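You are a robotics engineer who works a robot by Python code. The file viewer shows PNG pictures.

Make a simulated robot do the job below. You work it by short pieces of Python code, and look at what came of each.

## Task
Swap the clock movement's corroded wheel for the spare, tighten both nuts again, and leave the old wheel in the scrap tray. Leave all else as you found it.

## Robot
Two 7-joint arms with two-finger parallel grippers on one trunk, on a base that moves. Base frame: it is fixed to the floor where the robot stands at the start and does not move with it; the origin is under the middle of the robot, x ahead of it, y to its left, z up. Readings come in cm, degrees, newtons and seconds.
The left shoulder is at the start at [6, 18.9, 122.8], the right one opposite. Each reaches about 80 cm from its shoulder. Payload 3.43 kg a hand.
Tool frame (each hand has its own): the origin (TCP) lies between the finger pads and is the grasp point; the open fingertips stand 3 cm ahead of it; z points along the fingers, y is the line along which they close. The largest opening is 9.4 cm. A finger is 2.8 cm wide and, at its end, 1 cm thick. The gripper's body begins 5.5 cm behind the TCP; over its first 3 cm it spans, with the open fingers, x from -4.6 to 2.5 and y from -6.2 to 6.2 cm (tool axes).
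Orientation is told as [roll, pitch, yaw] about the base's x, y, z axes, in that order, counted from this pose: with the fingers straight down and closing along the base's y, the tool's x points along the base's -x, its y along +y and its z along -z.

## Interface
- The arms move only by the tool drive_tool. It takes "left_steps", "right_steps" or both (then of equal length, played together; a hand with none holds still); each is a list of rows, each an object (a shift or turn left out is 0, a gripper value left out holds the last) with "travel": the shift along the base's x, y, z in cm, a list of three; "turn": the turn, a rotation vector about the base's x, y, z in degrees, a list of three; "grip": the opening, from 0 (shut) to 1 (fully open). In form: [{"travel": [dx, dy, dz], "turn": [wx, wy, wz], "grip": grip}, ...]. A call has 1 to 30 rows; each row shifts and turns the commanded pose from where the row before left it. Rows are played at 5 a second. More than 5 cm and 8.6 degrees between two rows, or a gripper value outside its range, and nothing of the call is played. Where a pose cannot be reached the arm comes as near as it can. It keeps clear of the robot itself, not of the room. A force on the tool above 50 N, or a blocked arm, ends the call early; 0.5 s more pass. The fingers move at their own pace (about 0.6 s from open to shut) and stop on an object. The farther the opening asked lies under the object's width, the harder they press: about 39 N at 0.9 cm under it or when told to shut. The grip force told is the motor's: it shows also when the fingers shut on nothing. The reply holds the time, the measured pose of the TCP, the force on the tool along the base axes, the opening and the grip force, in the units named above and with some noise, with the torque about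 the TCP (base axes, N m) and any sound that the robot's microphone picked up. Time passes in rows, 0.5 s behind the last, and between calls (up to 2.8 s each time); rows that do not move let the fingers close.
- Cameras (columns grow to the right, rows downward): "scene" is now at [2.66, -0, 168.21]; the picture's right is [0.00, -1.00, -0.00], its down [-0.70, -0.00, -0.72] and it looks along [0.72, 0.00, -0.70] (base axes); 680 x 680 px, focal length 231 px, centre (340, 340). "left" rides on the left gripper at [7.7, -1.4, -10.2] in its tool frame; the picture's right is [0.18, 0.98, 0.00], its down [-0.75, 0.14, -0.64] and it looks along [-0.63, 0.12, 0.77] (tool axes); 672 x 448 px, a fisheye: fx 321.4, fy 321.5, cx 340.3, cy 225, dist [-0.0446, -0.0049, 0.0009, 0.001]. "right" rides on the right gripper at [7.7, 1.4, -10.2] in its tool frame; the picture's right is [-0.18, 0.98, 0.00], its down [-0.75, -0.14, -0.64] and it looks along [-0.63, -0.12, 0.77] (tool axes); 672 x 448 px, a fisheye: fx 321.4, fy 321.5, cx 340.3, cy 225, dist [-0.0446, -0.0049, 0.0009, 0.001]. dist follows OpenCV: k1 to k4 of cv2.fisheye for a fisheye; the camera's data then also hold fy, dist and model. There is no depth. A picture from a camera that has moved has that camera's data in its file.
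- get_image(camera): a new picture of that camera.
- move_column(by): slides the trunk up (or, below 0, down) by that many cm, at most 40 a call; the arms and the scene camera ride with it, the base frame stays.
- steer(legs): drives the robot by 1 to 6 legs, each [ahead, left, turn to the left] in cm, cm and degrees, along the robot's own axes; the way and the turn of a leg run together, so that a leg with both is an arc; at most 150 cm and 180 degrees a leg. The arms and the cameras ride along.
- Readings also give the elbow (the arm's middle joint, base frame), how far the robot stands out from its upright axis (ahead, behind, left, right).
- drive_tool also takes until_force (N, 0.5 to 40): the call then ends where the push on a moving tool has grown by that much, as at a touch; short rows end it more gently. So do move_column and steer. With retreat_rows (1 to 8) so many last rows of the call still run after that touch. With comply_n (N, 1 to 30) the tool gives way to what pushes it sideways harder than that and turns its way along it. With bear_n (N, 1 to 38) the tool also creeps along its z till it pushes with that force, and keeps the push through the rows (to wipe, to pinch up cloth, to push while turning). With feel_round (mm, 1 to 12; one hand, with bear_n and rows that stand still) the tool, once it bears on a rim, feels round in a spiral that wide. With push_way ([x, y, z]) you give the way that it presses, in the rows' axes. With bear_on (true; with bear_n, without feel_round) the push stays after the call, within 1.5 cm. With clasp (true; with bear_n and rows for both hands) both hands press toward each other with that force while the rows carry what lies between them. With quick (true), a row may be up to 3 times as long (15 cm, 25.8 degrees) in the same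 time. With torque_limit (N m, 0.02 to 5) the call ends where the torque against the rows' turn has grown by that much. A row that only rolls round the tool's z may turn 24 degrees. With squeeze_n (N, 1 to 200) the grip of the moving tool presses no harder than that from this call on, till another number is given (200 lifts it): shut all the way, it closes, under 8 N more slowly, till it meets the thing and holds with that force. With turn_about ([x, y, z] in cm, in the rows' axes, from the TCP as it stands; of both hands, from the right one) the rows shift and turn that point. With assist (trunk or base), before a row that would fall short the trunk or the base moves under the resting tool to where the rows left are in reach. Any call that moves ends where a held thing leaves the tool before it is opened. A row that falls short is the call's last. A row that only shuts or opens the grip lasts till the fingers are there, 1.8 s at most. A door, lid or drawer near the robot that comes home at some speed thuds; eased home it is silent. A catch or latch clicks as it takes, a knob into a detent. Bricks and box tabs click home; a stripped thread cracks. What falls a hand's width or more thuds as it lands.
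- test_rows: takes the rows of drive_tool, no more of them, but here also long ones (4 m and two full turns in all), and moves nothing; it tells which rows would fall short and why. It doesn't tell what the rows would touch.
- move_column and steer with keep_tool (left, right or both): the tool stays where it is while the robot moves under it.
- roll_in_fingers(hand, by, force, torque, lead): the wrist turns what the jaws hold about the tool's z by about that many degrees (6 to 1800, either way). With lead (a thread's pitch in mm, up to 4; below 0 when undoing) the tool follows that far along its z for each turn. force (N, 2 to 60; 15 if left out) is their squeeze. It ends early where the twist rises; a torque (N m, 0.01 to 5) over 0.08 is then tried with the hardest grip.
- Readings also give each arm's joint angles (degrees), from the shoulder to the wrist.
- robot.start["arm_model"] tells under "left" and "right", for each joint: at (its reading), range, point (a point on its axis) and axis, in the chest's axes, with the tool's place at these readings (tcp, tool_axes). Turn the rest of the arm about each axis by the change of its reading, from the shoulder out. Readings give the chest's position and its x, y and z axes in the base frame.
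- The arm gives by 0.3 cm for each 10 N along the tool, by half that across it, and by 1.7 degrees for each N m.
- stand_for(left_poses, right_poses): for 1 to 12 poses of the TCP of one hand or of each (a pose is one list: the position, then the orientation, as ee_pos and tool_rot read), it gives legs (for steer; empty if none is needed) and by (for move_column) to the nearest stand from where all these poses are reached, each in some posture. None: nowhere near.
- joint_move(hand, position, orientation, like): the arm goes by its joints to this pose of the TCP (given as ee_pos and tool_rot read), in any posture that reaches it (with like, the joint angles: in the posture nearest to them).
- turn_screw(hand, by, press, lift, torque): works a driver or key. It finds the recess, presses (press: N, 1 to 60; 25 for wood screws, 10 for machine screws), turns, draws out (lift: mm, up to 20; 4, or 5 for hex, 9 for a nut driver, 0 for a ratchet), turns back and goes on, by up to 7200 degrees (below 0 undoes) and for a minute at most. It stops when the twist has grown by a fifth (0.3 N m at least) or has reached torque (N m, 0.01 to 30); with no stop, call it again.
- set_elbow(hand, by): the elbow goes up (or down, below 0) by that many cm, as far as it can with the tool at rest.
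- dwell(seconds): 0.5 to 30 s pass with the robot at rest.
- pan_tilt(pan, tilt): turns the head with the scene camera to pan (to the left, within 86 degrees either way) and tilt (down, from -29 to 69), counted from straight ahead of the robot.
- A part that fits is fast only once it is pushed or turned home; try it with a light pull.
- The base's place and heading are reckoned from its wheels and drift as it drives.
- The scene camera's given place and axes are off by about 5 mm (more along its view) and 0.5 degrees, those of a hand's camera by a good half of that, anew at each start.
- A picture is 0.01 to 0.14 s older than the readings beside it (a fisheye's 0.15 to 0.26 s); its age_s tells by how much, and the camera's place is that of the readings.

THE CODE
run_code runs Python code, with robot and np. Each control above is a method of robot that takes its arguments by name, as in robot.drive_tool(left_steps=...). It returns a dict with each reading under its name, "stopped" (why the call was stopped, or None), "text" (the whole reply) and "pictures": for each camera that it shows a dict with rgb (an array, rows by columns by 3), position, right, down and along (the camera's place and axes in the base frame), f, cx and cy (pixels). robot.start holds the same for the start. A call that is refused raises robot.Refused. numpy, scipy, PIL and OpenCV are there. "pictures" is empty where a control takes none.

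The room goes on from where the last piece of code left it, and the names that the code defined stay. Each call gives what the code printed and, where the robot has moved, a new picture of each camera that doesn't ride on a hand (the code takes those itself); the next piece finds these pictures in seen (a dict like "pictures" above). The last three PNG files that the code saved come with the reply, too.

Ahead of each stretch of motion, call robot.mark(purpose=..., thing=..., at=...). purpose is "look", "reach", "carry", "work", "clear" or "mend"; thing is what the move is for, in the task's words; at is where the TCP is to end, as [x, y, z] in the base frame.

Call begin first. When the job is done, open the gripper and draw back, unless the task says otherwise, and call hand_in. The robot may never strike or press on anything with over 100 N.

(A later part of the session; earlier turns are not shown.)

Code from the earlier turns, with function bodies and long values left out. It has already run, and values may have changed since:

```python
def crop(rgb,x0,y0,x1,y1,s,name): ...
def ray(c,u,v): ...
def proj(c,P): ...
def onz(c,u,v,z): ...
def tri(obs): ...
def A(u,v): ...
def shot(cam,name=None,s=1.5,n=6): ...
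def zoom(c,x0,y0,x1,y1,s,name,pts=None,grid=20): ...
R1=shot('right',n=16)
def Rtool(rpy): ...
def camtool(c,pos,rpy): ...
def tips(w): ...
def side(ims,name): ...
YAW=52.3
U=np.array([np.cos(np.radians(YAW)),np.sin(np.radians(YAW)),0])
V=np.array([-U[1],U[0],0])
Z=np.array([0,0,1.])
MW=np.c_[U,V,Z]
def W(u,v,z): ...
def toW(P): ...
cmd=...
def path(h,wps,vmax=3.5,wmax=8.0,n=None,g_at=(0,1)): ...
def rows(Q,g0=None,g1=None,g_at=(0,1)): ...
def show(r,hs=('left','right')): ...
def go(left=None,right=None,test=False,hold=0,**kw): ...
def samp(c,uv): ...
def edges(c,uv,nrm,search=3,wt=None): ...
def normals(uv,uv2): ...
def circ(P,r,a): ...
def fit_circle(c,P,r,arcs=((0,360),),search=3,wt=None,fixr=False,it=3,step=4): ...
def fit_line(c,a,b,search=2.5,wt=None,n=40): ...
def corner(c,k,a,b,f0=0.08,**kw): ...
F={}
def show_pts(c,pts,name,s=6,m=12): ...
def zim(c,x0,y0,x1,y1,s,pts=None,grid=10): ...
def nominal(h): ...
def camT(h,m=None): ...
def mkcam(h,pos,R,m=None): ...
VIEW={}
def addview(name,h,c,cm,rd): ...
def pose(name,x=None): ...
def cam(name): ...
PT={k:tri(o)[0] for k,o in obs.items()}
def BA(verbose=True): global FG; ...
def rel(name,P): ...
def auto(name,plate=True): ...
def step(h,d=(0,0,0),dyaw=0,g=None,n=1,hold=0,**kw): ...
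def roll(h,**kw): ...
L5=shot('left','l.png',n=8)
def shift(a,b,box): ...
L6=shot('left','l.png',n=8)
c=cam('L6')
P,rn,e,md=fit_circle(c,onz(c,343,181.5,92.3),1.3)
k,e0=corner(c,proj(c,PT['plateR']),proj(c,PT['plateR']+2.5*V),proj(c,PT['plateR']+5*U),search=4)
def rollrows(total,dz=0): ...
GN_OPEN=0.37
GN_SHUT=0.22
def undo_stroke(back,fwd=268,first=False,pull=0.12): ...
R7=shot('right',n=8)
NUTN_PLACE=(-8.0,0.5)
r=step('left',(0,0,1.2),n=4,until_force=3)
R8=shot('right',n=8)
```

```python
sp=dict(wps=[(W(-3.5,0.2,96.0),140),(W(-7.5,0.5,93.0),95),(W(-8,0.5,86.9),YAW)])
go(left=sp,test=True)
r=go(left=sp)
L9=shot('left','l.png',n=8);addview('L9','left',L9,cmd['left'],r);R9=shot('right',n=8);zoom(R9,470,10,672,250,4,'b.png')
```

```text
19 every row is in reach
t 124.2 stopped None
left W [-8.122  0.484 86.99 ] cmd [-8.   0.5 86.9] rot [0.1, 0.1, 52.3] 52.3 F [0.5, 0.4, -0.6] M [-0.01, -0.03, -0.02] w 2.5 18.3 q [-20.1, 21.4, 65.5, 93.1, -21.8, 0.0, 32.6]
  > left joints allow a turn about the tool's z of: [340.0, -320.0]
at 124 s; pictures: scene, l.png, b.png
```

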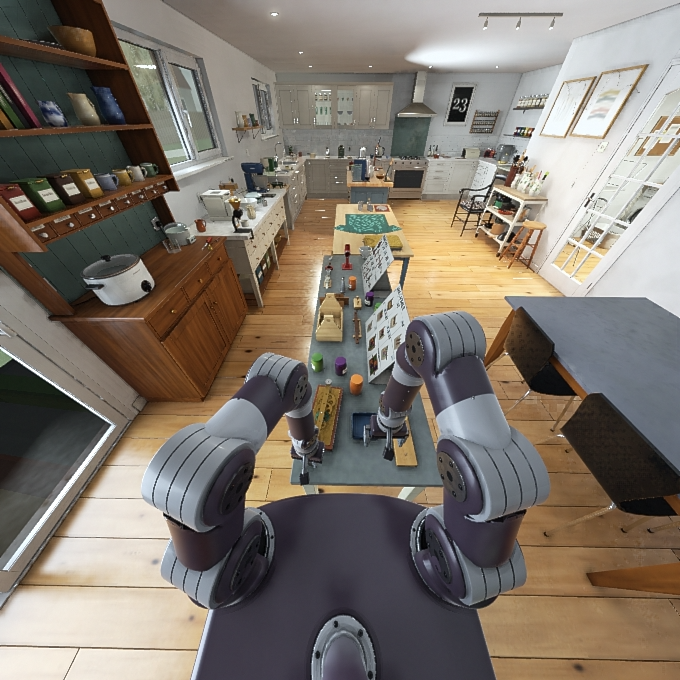

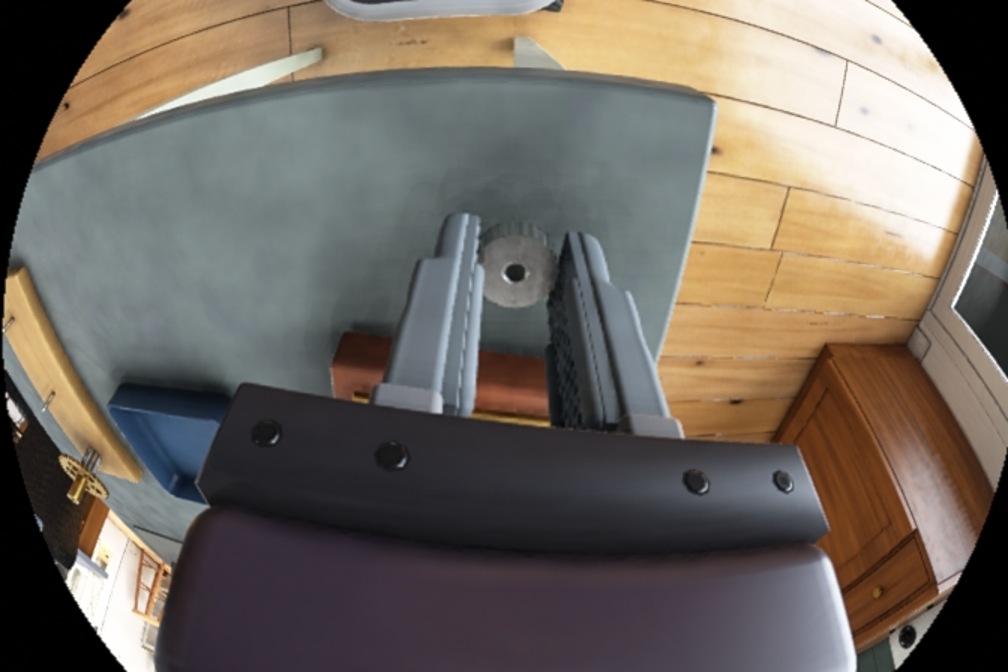

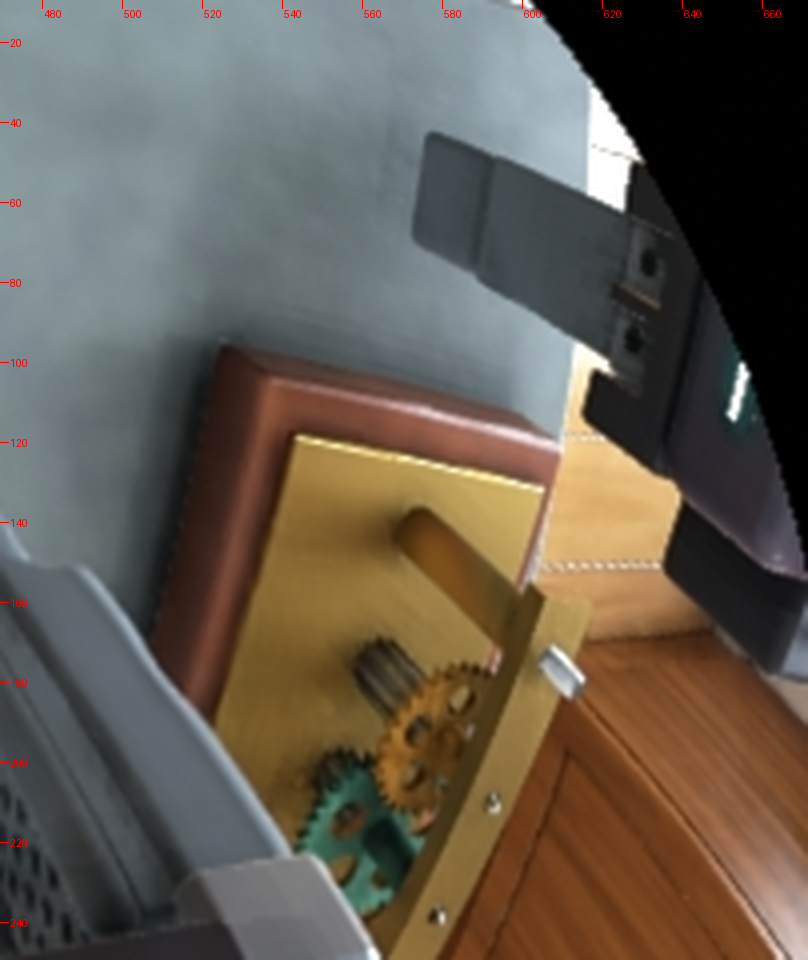

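```python
r=step('left',(0,0,-1.4),n=8,until_force=2)
L10=shot('left','l.png',n=8)
```

```text
t 126.6 stopped stopped in row 8 (left hand): the force on the tool changed by as much as was asked; the commanded pose now lies on the row's line, as far along as the tool got
left W [-8.042  0.382 85.62 ] cmd [-8.042  0.382 85.62 ] rot [0.0, 0.2, 52.4] 52.4 F [-0.8, -0.5, 1.9] M [0.03, 0.03, -0.01] w 2.5 18.0 q [-20.2, 22.5, 69.0, 88.5, -21.6, 0.1, 32.6]
  > left joints allow a turn about the tool's z of: [340.0, -320.0]
  > stopped in row 8 (left hand): the force on the tool changed by as much as was asked; the commanded pose now lies on the row's line, as far along as the tool got
  F_W [-0.885  0.327  1.9  ] M_W [ 0.042 -0.005 -0.01 ]
at 127 s; pictures: scene, l.png
```

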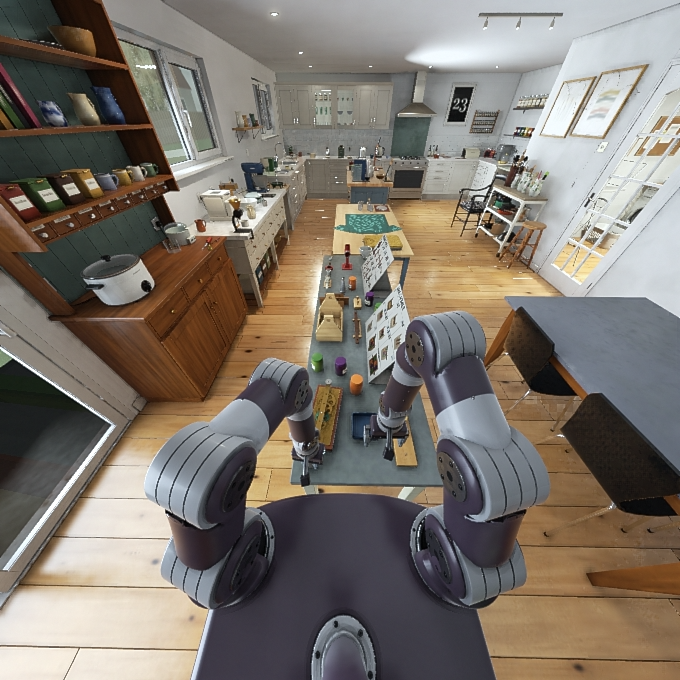

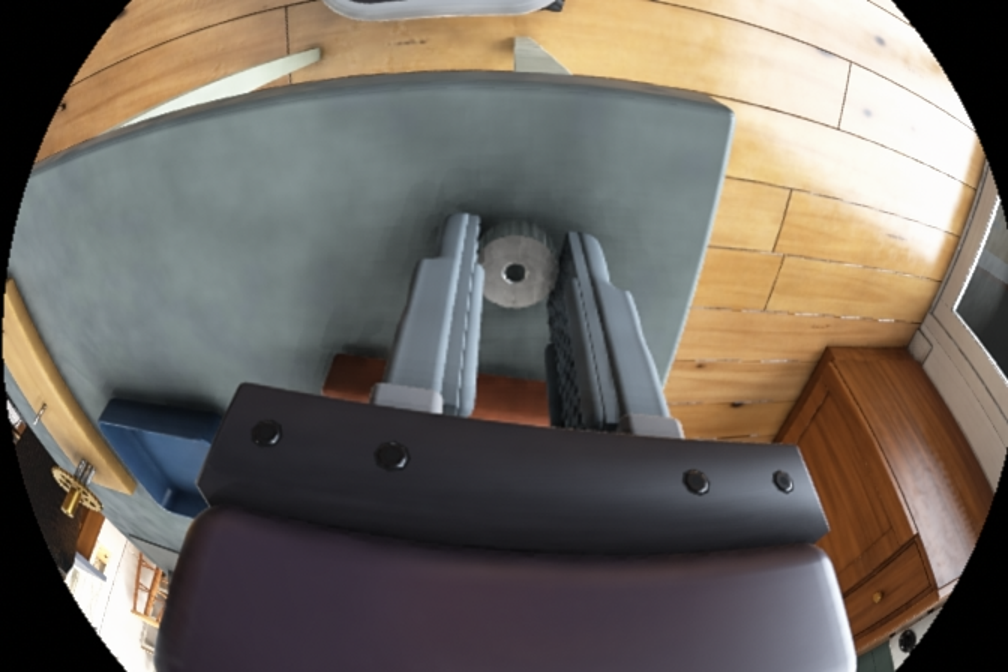

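```python
def step(h,d=(0,0,0),dyaw=0,g=None,n=1,hold=0,**kw):
    d=MW@np.array(d,float)
    rs=[{'travel':[float(x) for x in d/n],'turn':[0,0,dyaw/n]} for _ in range(n)]+[{} for _ in range(hold)]
    if g is not None: rs[0]['grip']=g
    r=robot.drive_tool(**{h+'_steps':rs},**kw)
    if r['stopped'] is None and not kw.get('bear_n'): cmd[h]['p']=cmd[h]['p']+d;cmd[h]['yaw']+=dyaw
    elif d@d>0 and not kw.get('bear_n'):
        f=np.clip((np.array(r[h+'_ee_pos'])-BIAS[h]-cmd[h]['p'])@d/(d@d),0,1); cmd[h]['p']=cmd[h]['p']+f*d;cmd[h]['yaw']+=f*dyaw
    else: cmd[h]['p'][2]=r[h+'_ee_pos'][2]-BIAS[h][2]; cmd[h]['yaw']+=(r[h+'_tool_rot'][2]-cmd[h]['yaw']+180)%360-180
    if g is not None: cmd[h]['g']=g
    show(r,(h,)); print('  F_W',np.array(r.get(h+'_mean force',r[h+'_ft_force']))@MW,'M_W',np.array(r[h+'_moment'])@MW); return r
BIAS={'left':np.array([0,0,0.1]),'right':np.zeros(3)}
cmd['left']['p']=W(-8,0.5,85.55);cmd['left']['yaw']=YAW
NUTN_DOWN=cmd['left']['p'].copy()
robot.mark(purpose='clear',thing='near nut',at=list(NUTN_DOWN+3*Z))
r=step('left',g=0.38)
L11=shot('left',n=8);addview('L11','left',L11,cmd['left'],r)
robot.mark(purpose='reach',thing='far nut',at=list(W(20.1,-0.2,93.95)))
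sp=dict(wps=[(W(-7.9,0.5,91),48),(W(-3.5,0.3,97),22),(W(10,0,97.6),-28),(W(20.05,-0.2,96.1),-70)],g=0.42,g_at=(0.3,0.8))
go(left=sp,test=True)
r=go(left=sp)
L12=shot('left','l.png',n=12);addview('L12','left',L12,cmd['left'],r);R12=shot('right',n=8)
side([zim(R12,520,10,672,250,4),zim(L11,290,130,400,230,5)],'b.png')
```

```text
t 127.2 stopped None
left W [-8.052  0.361 85.65 ] cmd [-8.    0.5  85.55] rot [0.0, 0.2, 52.4] 52.3 F [-0.1, 0.3, -0.2] M [-0.02, 0.0, 0.01] w 3.59 0.0 q [-20.3, 22.7, 68.6, 88.8, -21.6, 0.0, 32.6]
  > left joints allow a turn about the tool's z of: [340.0, -320.0]
  F_W [ 0.425  0.038 -0.06 ] M_W [-0.012  0.016  0.01 ]
20 every row is in reach
t 132.1 stopped None
left W [19.924 -0.235 96.07 ] cmd [20.05 -0.2  96.1 ] rot [-0.2, 0.0, -70.1] -70.0 F [0.2, -0.7, -0.8] M [0.02, -0.01, -0.01] w 3.95 0.1 q [-15.2, 75.8, -19.1, 74.8, -0.1, 48.5, -116.4]
  > left joints allow a turn about the tool's z of: [50.0, -290.0]
at 132 s; pictures: scene, l.png, b.png
```

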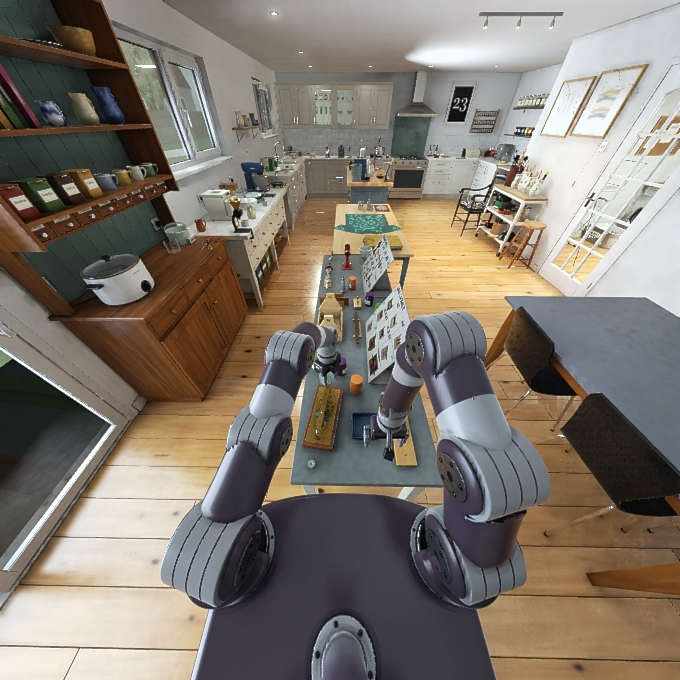

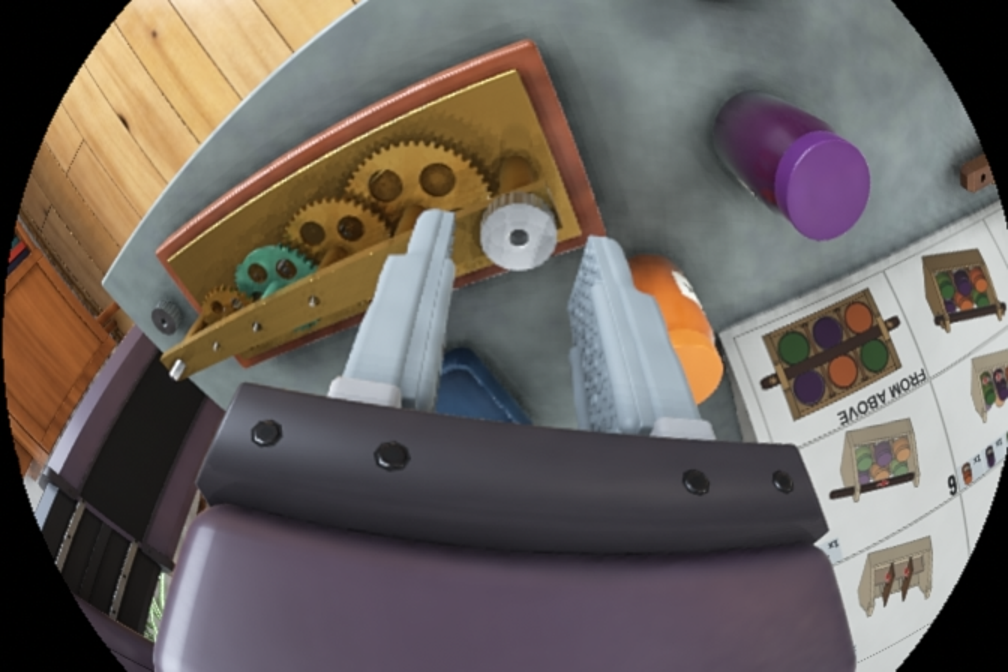

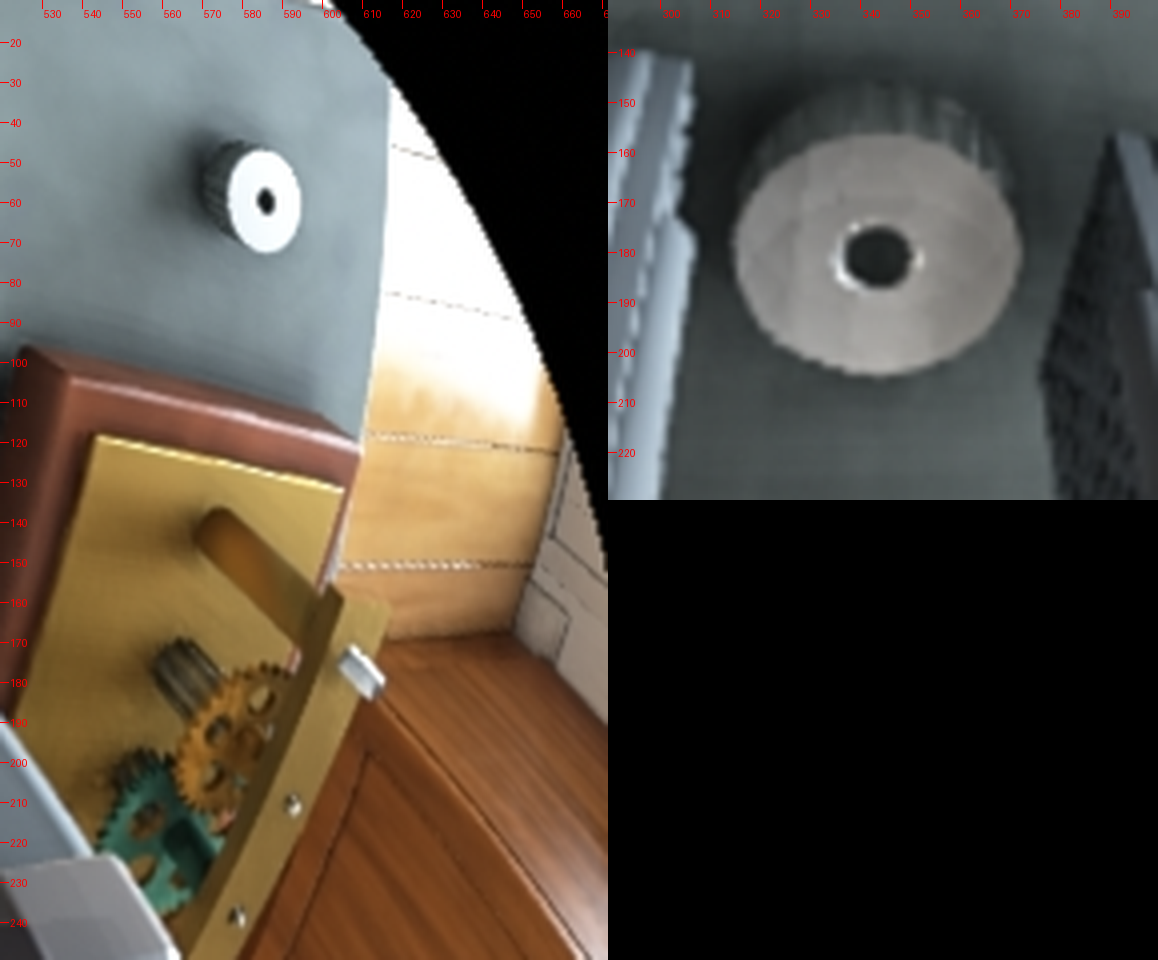

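```python
c=cam('L12');pp=[]
P,rn,e,md=fit_circle(c,onz(c,345.7,157.5,91.9),1.29);print(toW(P),rn,md);F['L12']['nutF']=proj(c,P);PT['nutF']=P;pp.append(e)
k,e=corner(c,(344,46.3),(290,66),(372,118));pp.append(e);F['L12']['plateFL']=k;PT['plateFL']=onz(c,*k,84.9)
k,e=corner(c,(387.3,156),(375,124),(372,160.5));pp.append(e);F['L12']['plateFR']=k;PT['plateFR']=onz(c,*k,84.9)
print(toW(PT['plateFL']),toW(PT['plateFR']),rel('L12',P))
show_pts(L12,np.vstack(pp),'a.png')
zim(L12,95,145,235,265,8,proj(c,[PT[k] for k in('pin1','pin2','pin3','plateL','plateR')])).save('b.png')
```

```text
[20.237 -0.069 91.9  ] 1.2829213798425185 0.01036013834629701
[22.     4.458 84.9  ] [22.    -4.501 84.9  ] [ 0.187  0.131 -4.2  ]
at 132 s; pictures: a.png, b.png
```

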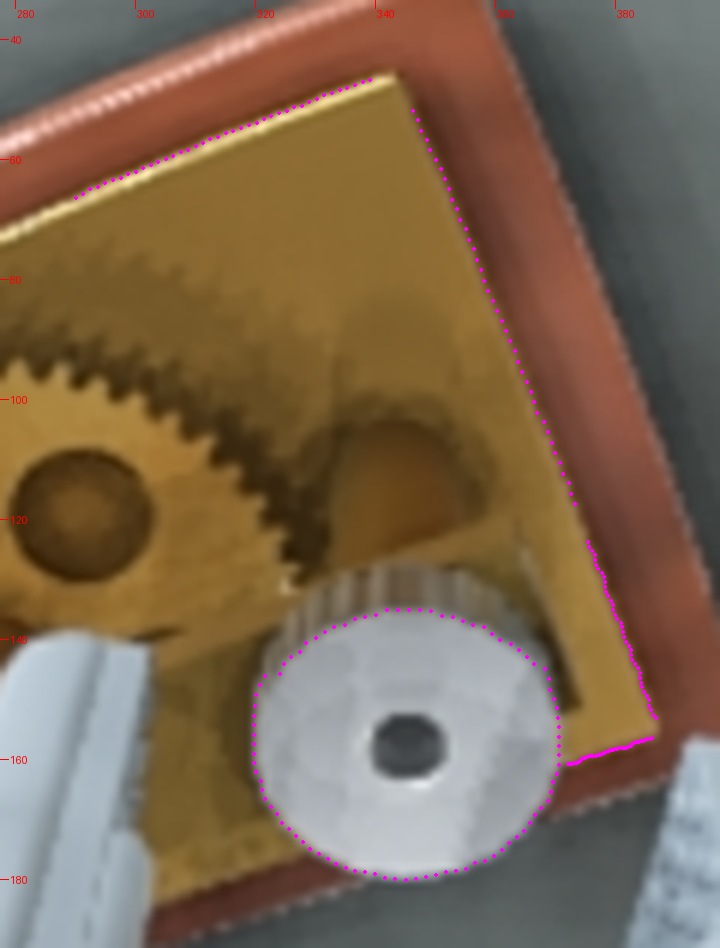

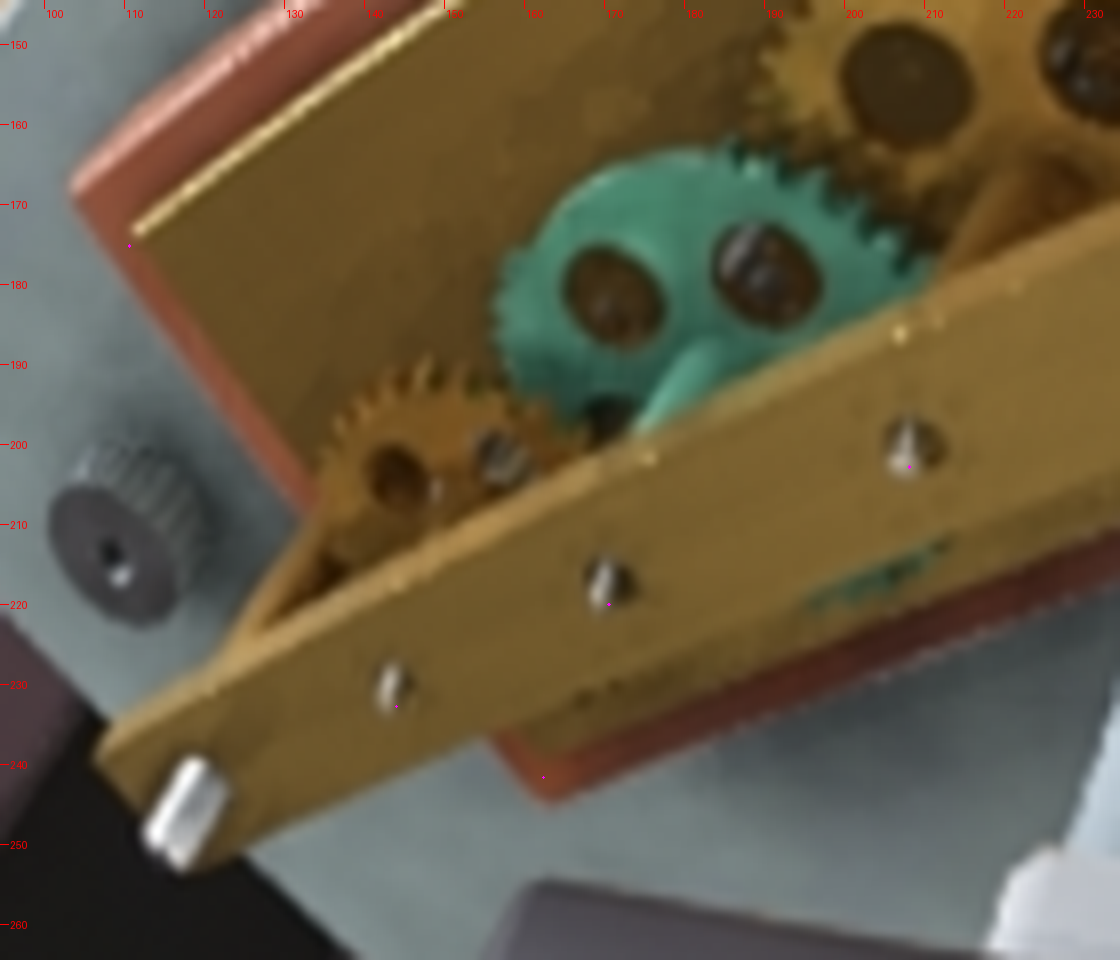

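```python
r=go(left=dict(wps=[(cmd['left']['p']+0.17*U+0.08*V-2.15*Z,-70)],g=GN_OPEN,vmax=1.2))
L13=shot('left',n=12);addview('L13','left',L13,cmd['left'],r)
def nut_in_tool(name,guess=(0,0,2.1),arcs=((0,360),)):
    c=cam(name);p_,R_=pose(name)
    P,rn,e,md=fit_circle(c,p_+R_@np.array(guess),1.29,arcs=arcs,search=4)
    P2=c['position']+(P-c['position'])*1.285/rn
    print('px',proj(c,P),'r',round(rn,3),'md',round(md,3),'tool@guess z',R_.T@(P-p_),'tool@size',R_.T@(P2-p_)); return P,e
P,e=nut_in_tool('L13',(0,0,2.05));show_pts(L13,e,'a.png',10,25)
nut_in_tool('L5');nut_in_tool('L6');nut_in_tool('L3',(0,0,1.95));nut_in_tool('L11');
```

```text
t 133.1 stopped None
left W [20.03  -0.242 94.13 ] cmd [20.22 -0.12 93.95] rot [-0.1, 0.1, -70.0] -70.0 F [0.3, 0.2, -0.1] M [0.02, 0.02, 0.03] w 3.44 0.1 q [-15.2, 78.3, -18.2, 72.9, -0.2, 46.8, -116.3]
  > left joints allow a turn about the tool's z of: [50.0, -290.0]
px [341.506 185.089] r 1.288 md 0.009 tool@guess z [-0.049 -0.067  2.05 ] tool@size [-0.032 -0.071  2.023]
px [343.615 182.686] r 1.284 md 0.009 tool@guess z [0.063 0.008 2.1  ] tool@size [0.057 0.009 2.11 ]
px [342.514 182.571] r 1.278 md 0.013 tool@guess z [ 0.06  -0.042  2.1  ] tool@size [ 0.017 -0.033  2.169]
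px [341.865 185.522] r 1.294 md 0.009 tool@guess z [-0.006 -0.059  1.95 ] tool@size [ 0.047 -0.07   1.866]
px [343.318 181.278] r 1.273 md 0.009 tool@guess z [ 0.134 -0.019  2.1  ] tool@size [ 0.065 -0.005  2.213]
at 133 s; pictures: scene, a.png
```

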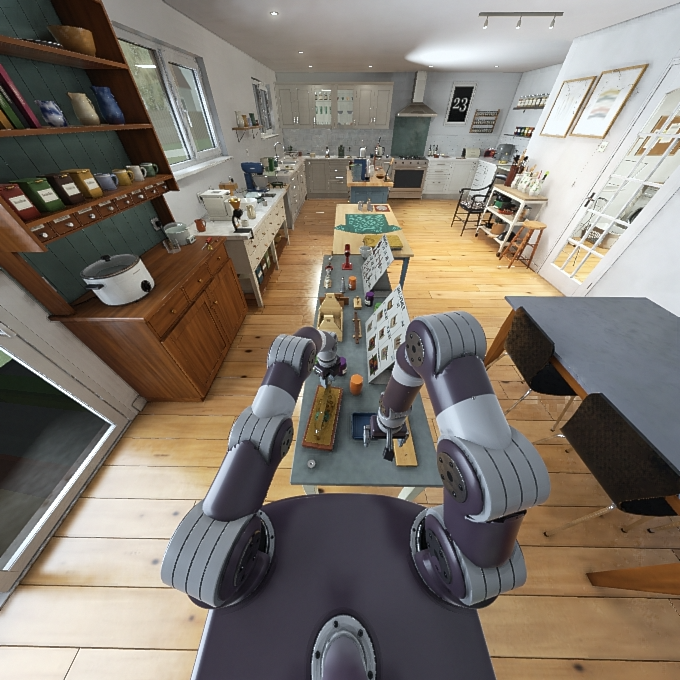

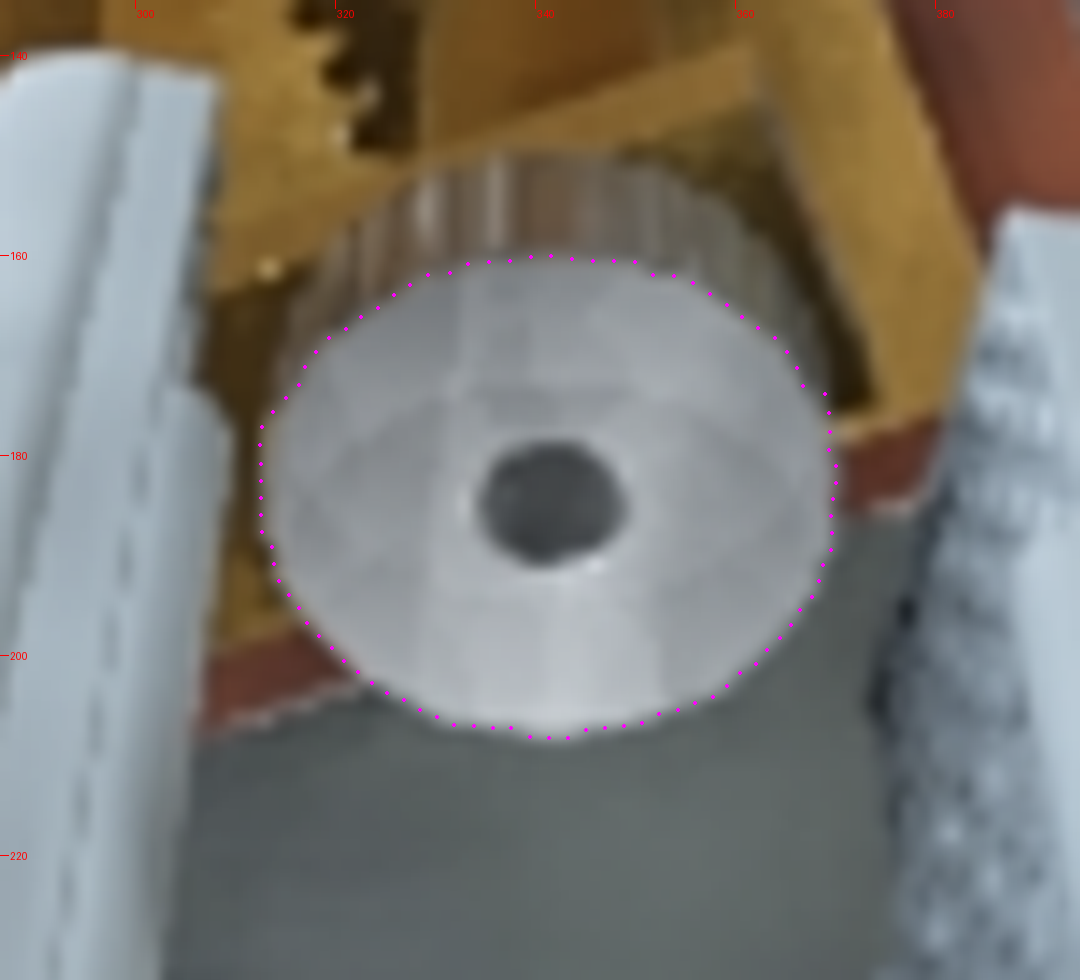

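```python
robot.mark(purpose='work',thing='far nut',at=list(cmd['left']['p']))
d=MW@np.array([-0.065,-0.045,0])
rs=[{'travel':[float(x) for x in d]},{'grip':GN_SHUT},{'turn':[0,0,4]}]+rollrows(264,0.1*268/360)+[{},{}]
r=robot.drive_tool(left_steps=rs);cmd['left']['p']=cmd['left']['p']+d+0.0744*Z;cmd['left']['yaw']+=268;cmd['left']['g']=GN_SHUT
show(r,('left',));print(r.get('left_mean force'))
L14=shot('left','l.png',n=6);R14=shot('right',n=8);print(shift(R1,R14,(520,90,570,135)))
```

```text
t 136.8 stopped None
left W [20.103 -0.223 94.2  ] cmd [20.155 -0.165 94.024] rot [0.1, 0.3, -162.0] 198.0 F [-1.0, -0.4, -0.4] M [0.03, 0.0, 0.02] w 2.52 17.7 q [-15.0, 73.4, -9.1, 68.9, 0.3, 46.5, 151.2]
  > left joints allow a turn about the tool's z of: [320.0, -20.0]
[-0.88, 0.15, -0.09]
(array([ 0.024, -0.91 ]), 0.9922865449539103)
at 137 s; pictures: scene, l.png
```

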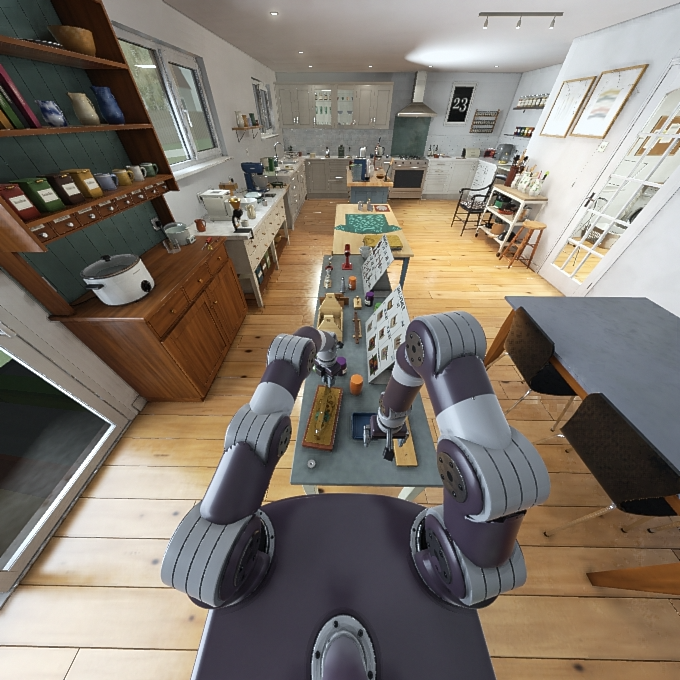

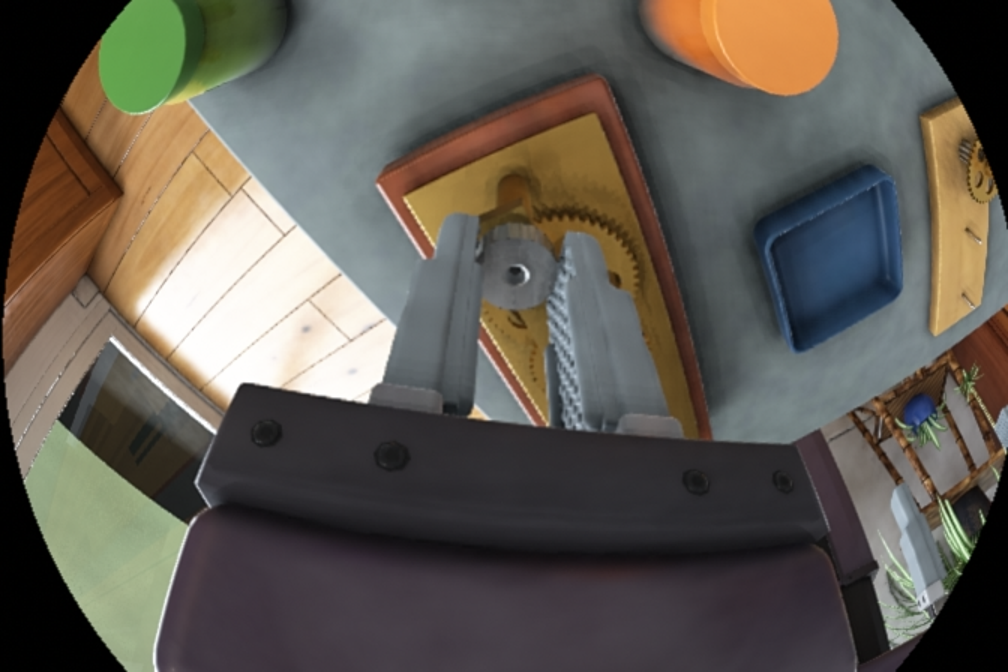

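```python
def stroke(total,lower=0,pull=0,hold=1,back=None):
    """open, wind back, grip, turn by total (ccw>0), following the 1 mm pitch"""
    back=total if back is None else back
    rs=[{'grip':GN_OPEN}]+rollrows(-back,-lower)+[{'grip':GN_SHUT}]+rollrows(total,0.1*total/360)
    if pull: rs+=[{'travel':[0,0,pull]},{},{},{}]
    r=robot.drive_tool(left_steps=rs)
    cmd['left']['p']=cmd['left']['p']+(0.1*total/360+pull-lower)*Z;cmd['left']['yaw']+=total-back;cmd['left']['g']=GN_SHUT
    show(r,('left',)); print('  mean',r.get('left_mean force')); return r
for i in range(3):
    r=stroke(268)
    if r['stopped'] or np.abs(r['left_ft_force']).max()>5: break
else:
    r=stroke(268,pull=0.15)
L15=shot('left','l.png',n=6);R15=shot('right',n=8);print(shift(R1,R15,(520,90,570,135)))
```

```text
t 143.4 stopped None
left W [20.007 -0.196 94.14 ] cmd [20.155 -0.165 94.099] rot [0.0, 0.1, -162.0] 198.0 F [-1.3, -0.8, -0.2] M [0.05, 0.08, -0.05] w 2.41 14.5 q [-15.1, 67.9, 2.4, 62.0, 0.1, 47.5, 151.3]
  > left joints allow a turn about the tool's z of: [320.0, -20.0]
  mean None
t 149.9 stopped None
left W [19.928 -0.257 94.32 ] cmd [20.155 -0.165 94.173] rot [0.0, 0.1, -161.9] 198.0 F [-0.4, 0.6, -0.7] M [-0.04, 0.04, -0.04] w 2.49 18.3 q [-15.1, 65.2, 8.6, 57.6, 0.0, 48.5, 151.5]
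  > left joints allow a turn about the tool's z of: [320.0, -20.0]
  mean None
t 156.3 stopped None
left W [20.049 -0.316 94.31 ] cmd [20.155 -0.165 94.248] rot [0.2, 0.0, -161.8] 198.0 F [-1.5, -0.1, 0.6] M [0.02, 0.02, -0.01] w 2.42 14.2 q [-15.1, 65.5, 9.2, 56.6, 0.2, 48.6, 151.6]
  > left joints allow a turn about the tool's z of: [320.0, -20.0]
  mean None
t 163.3 stopped None
left W [20.067 -0.225 94.57 ] cmd [20.155 -0.165 94.472] rot [0.2, -0.1, -161.8] 198.0 F [-0.8, -0.1, -2.8] M [-0.01, -0.01, 0.0] w 2.51 18.1 q [-15.1, 63.8, 12.6, 54.6, 0.1, 49.1, 151.7]
  > left joints allow a turn about the tool's z of: [320.0, -20.0]
  mean [-0.8, 0.04, -2.68]
(array([ 0.026, -0.857]), 0.9914887308312857)
at 163 s; pictures: scene, l.png
```

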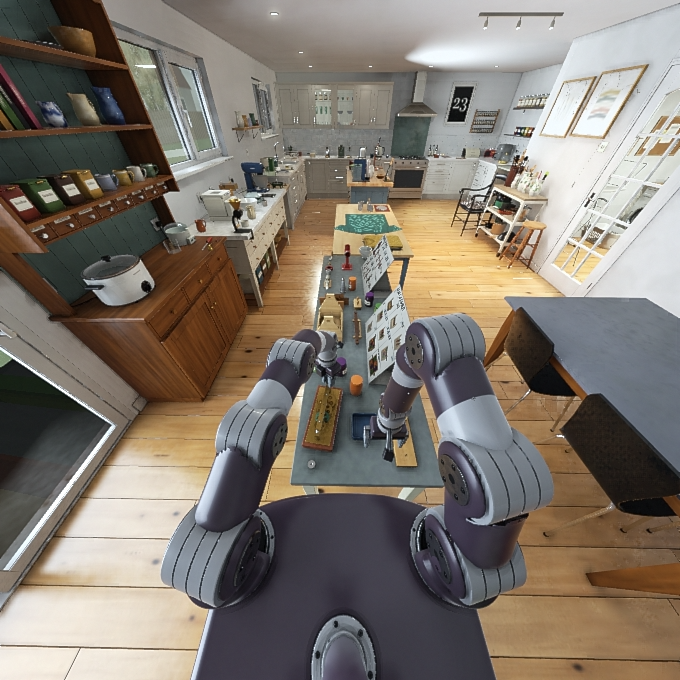

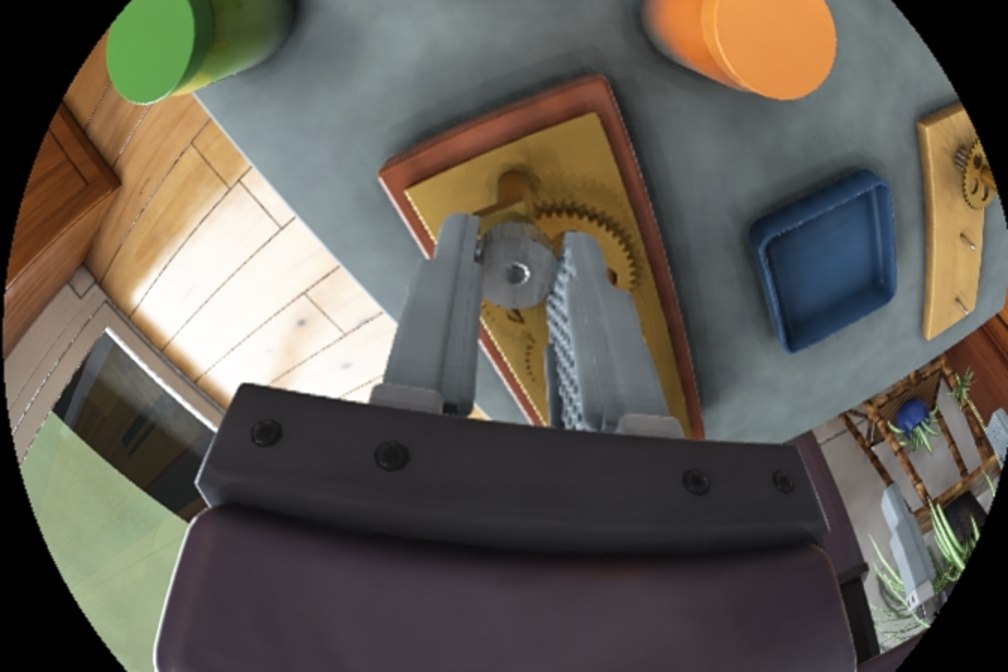

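```python
r=stroke(268,lower=0.15,pull=0.15)
L16=shot('left','l.png',n=6)
```

```text
t 170.3 stopped None
left W [20.175 -0.332 94.83 ] cmd [20.155 -0.165 94.547] rot [0.3, 0.1, -162.3] 198.0 F [0.2, -0.8, -0.5] M [-0.01, -0.01, 0.0] w 2.46 16.0 q [-15.1, 64.8, 10.4, 55.9, 0.3, 48.9, 151.2]
  > left joints allow a turn about the tool's z of: [320.0, -20.0]
  mean [-0.21, 0.06, -0.19]
at 170 s; pictures: scene, l.png
```

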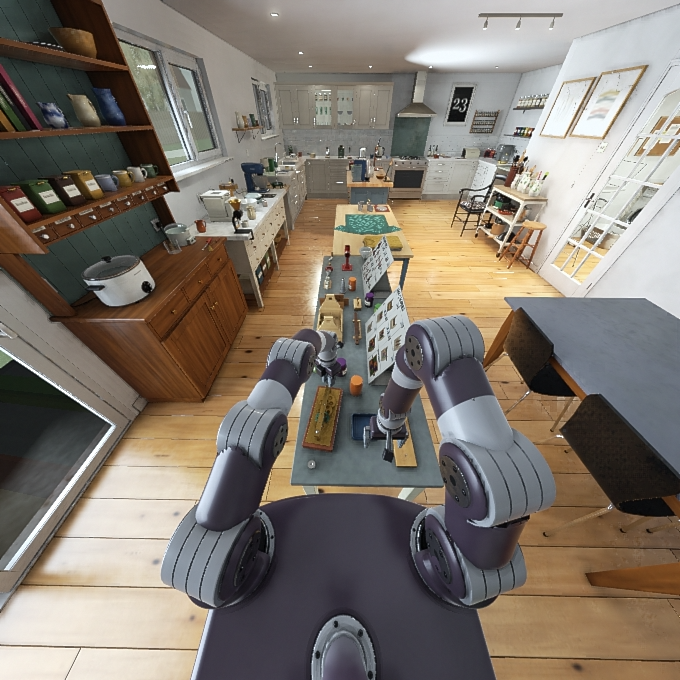

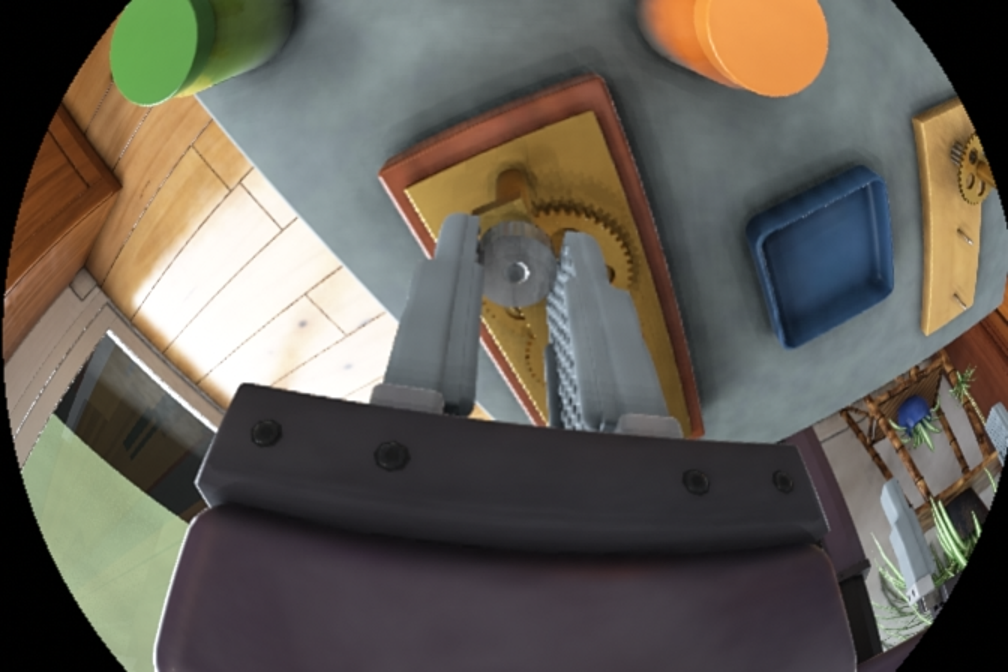

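```python
L16=shot('left',n=12)
side([zim(L15,300,135,390,220,6),zim(L16,300,135,390,220,6)],'a.png')
```

```text
at 170 s; pictures: a.png
```

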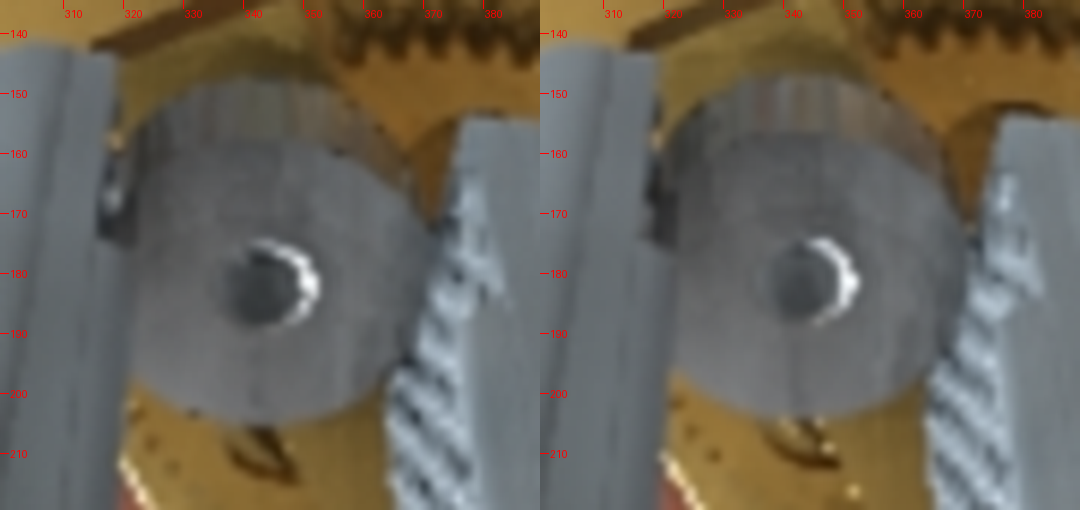

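```python
NUTF_UP=cmd['left']['p'].copy()
robot.mark(purpose='carry',thing='far nut',at=list(W(16.8,-8.6,85.6)))
r=step('left',(0,0,1.3),n=3,until_force=3)
assert r['stopped'] is None
sp=dict(wps=[(W(18.8,-4,96.0),175),(W(17.0,-8.3,92.8),152),(W(16.8,-8.6,87.6),142.3)],vmax=3)
go(left=sp,test=True)
r=go(left=sp)
L17=shot('left','l.png',n=8);addview('L17','left',L17,cmd['left'],r);R17=shot('right',n=8)
S17=shot('scene',n=2);zoom(S17,290,340,400,450,8,'a.png')
```

```text
t 171.3 stopped None
left W [19.976 -0.435 96.2  ] cmd [20.155 -0.165 95.847] rot [0.3, 0.1, -162.3] 198.0 F [0.0, 0.1, 0.0] M [0.02, 0.0, -0.01] w 2.46 15.1 q [-15.2, 62.8, 10.4, 57.2, 0.3, 49.6, 151.2]
  > left joints allow a turn about the tool's z of: [320.0, -20.0]
  F_W [0.079 0.061 0.   ] M_W [ 0.012 -0.016 -0.01 ]
10 every row is in reach
t 173.9 stopped None
left W [16.662 -8.836 87.83 ] cmd [16.8 -8.6 87.6] rot [0.1, 0.1, 142.5] 142.3 F [0.5, -2.0, -0.3] M [-0.02, -0.04, 0.0] w 2.46 15.5 q [-24.9, 70.4, 13.8, 54.7, 0.2, 41.0, 105.7]
  > left joints allow a turn about the tool's z of: [270.0, -60.0]
at 174 s; pictures: scene, l.png, a.png
```

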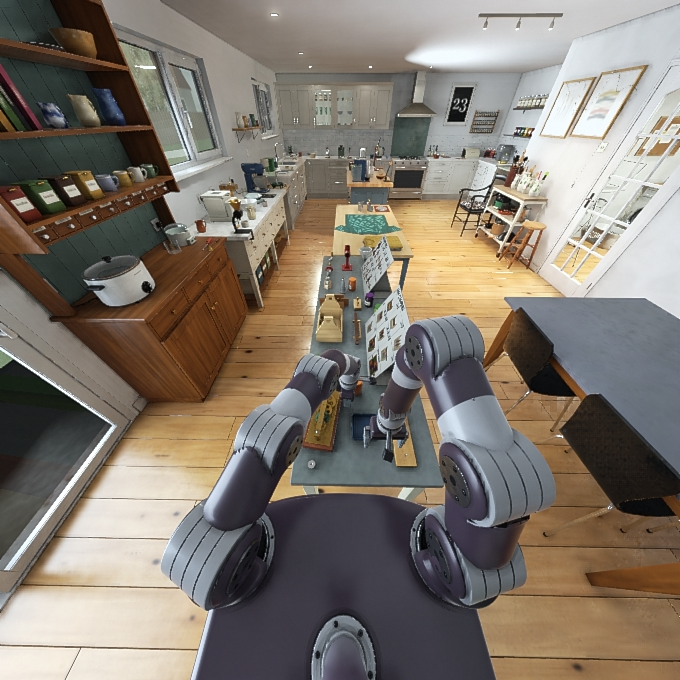

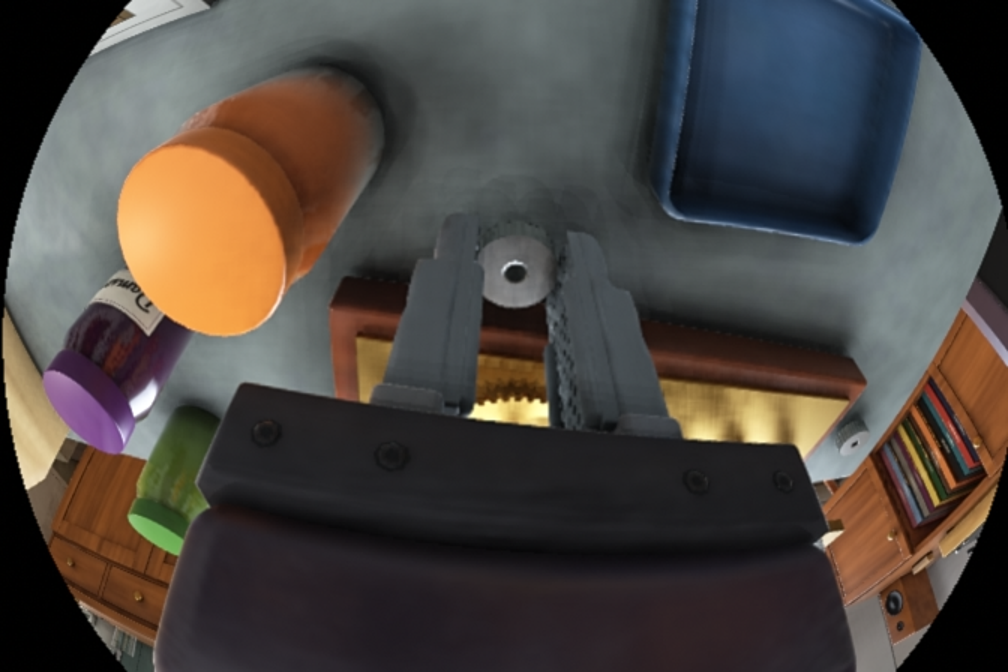

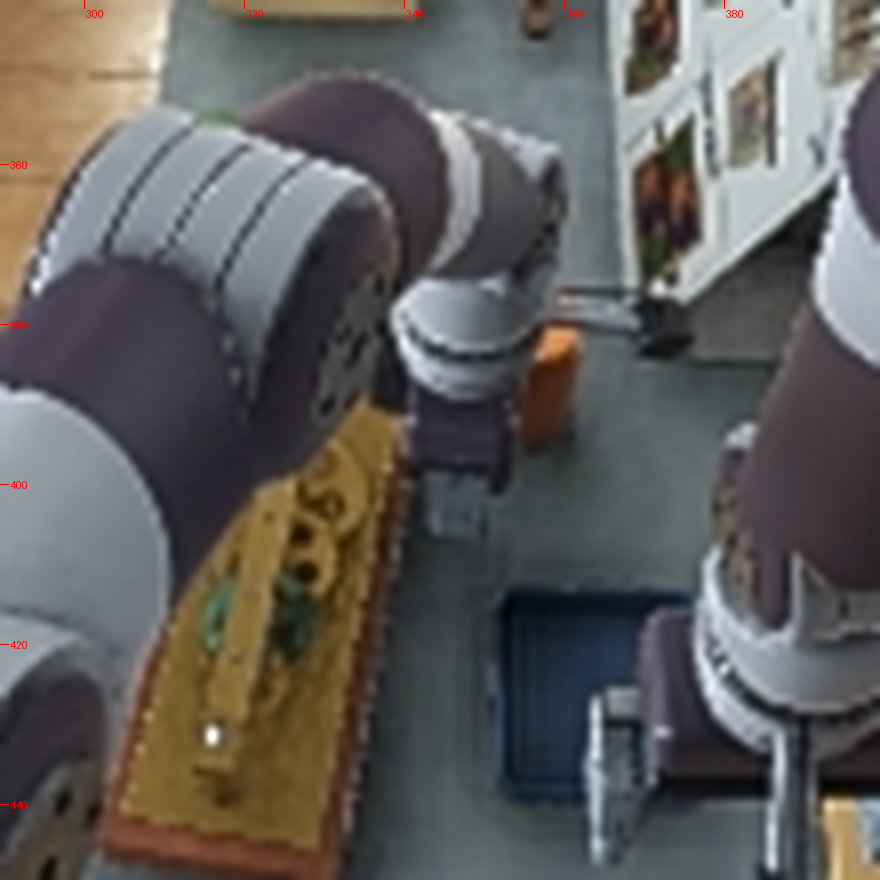

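```python
addview('L15','left',L15,dict(p=W(20.155,-0.165,94.43),yaw=198),r)
P,rs=tri([(cam('L17'),135,153.5),(cam('L15'),515,26)]);print(toW(P),rs)
print(toW(onz(cam('L17'),189,172,P[2])))
assert P[2]<90.4
r=step('left',(0,0,-2.3),n=10,until_force=2)
```

```text
[ 24.171 -11.242  89.566] [array([3.4, 2.4]), array([ 1.2, -2.3])]
[ 22.217 -10.818  89.566]
t 176.6 stopped stopped in row 10 (left hand): the force on the tool changed by as much as was asked; the commanded pose now lies on the row's line, as far along as the tool got
left W [16.624 -8.852 85.65 ] cmd [16.8  -8.6  85.55] rot [0.1, 0.1, 142.5] 142.3 F [-0.3, -1.1, -0.7] M [0.01, -0.02, 0.02] w 2.46 15.1 q [-24.9, 74.2, 13.4, 52.0, 0.2, 40.4, 105.7]
  > left joints allow a turn about the tool's z of: [270.0, -60.0]
  > stopped in row 10 (left hand): the force on the tool changed by as much as was asked; the commanded pose now lies on the row's line, as far along as the tool got
  F_W [-1.054 -0.435 -0.7  ] M_W [-0.01 -0.02  0.02]
at 177 s; pictures: scene
```

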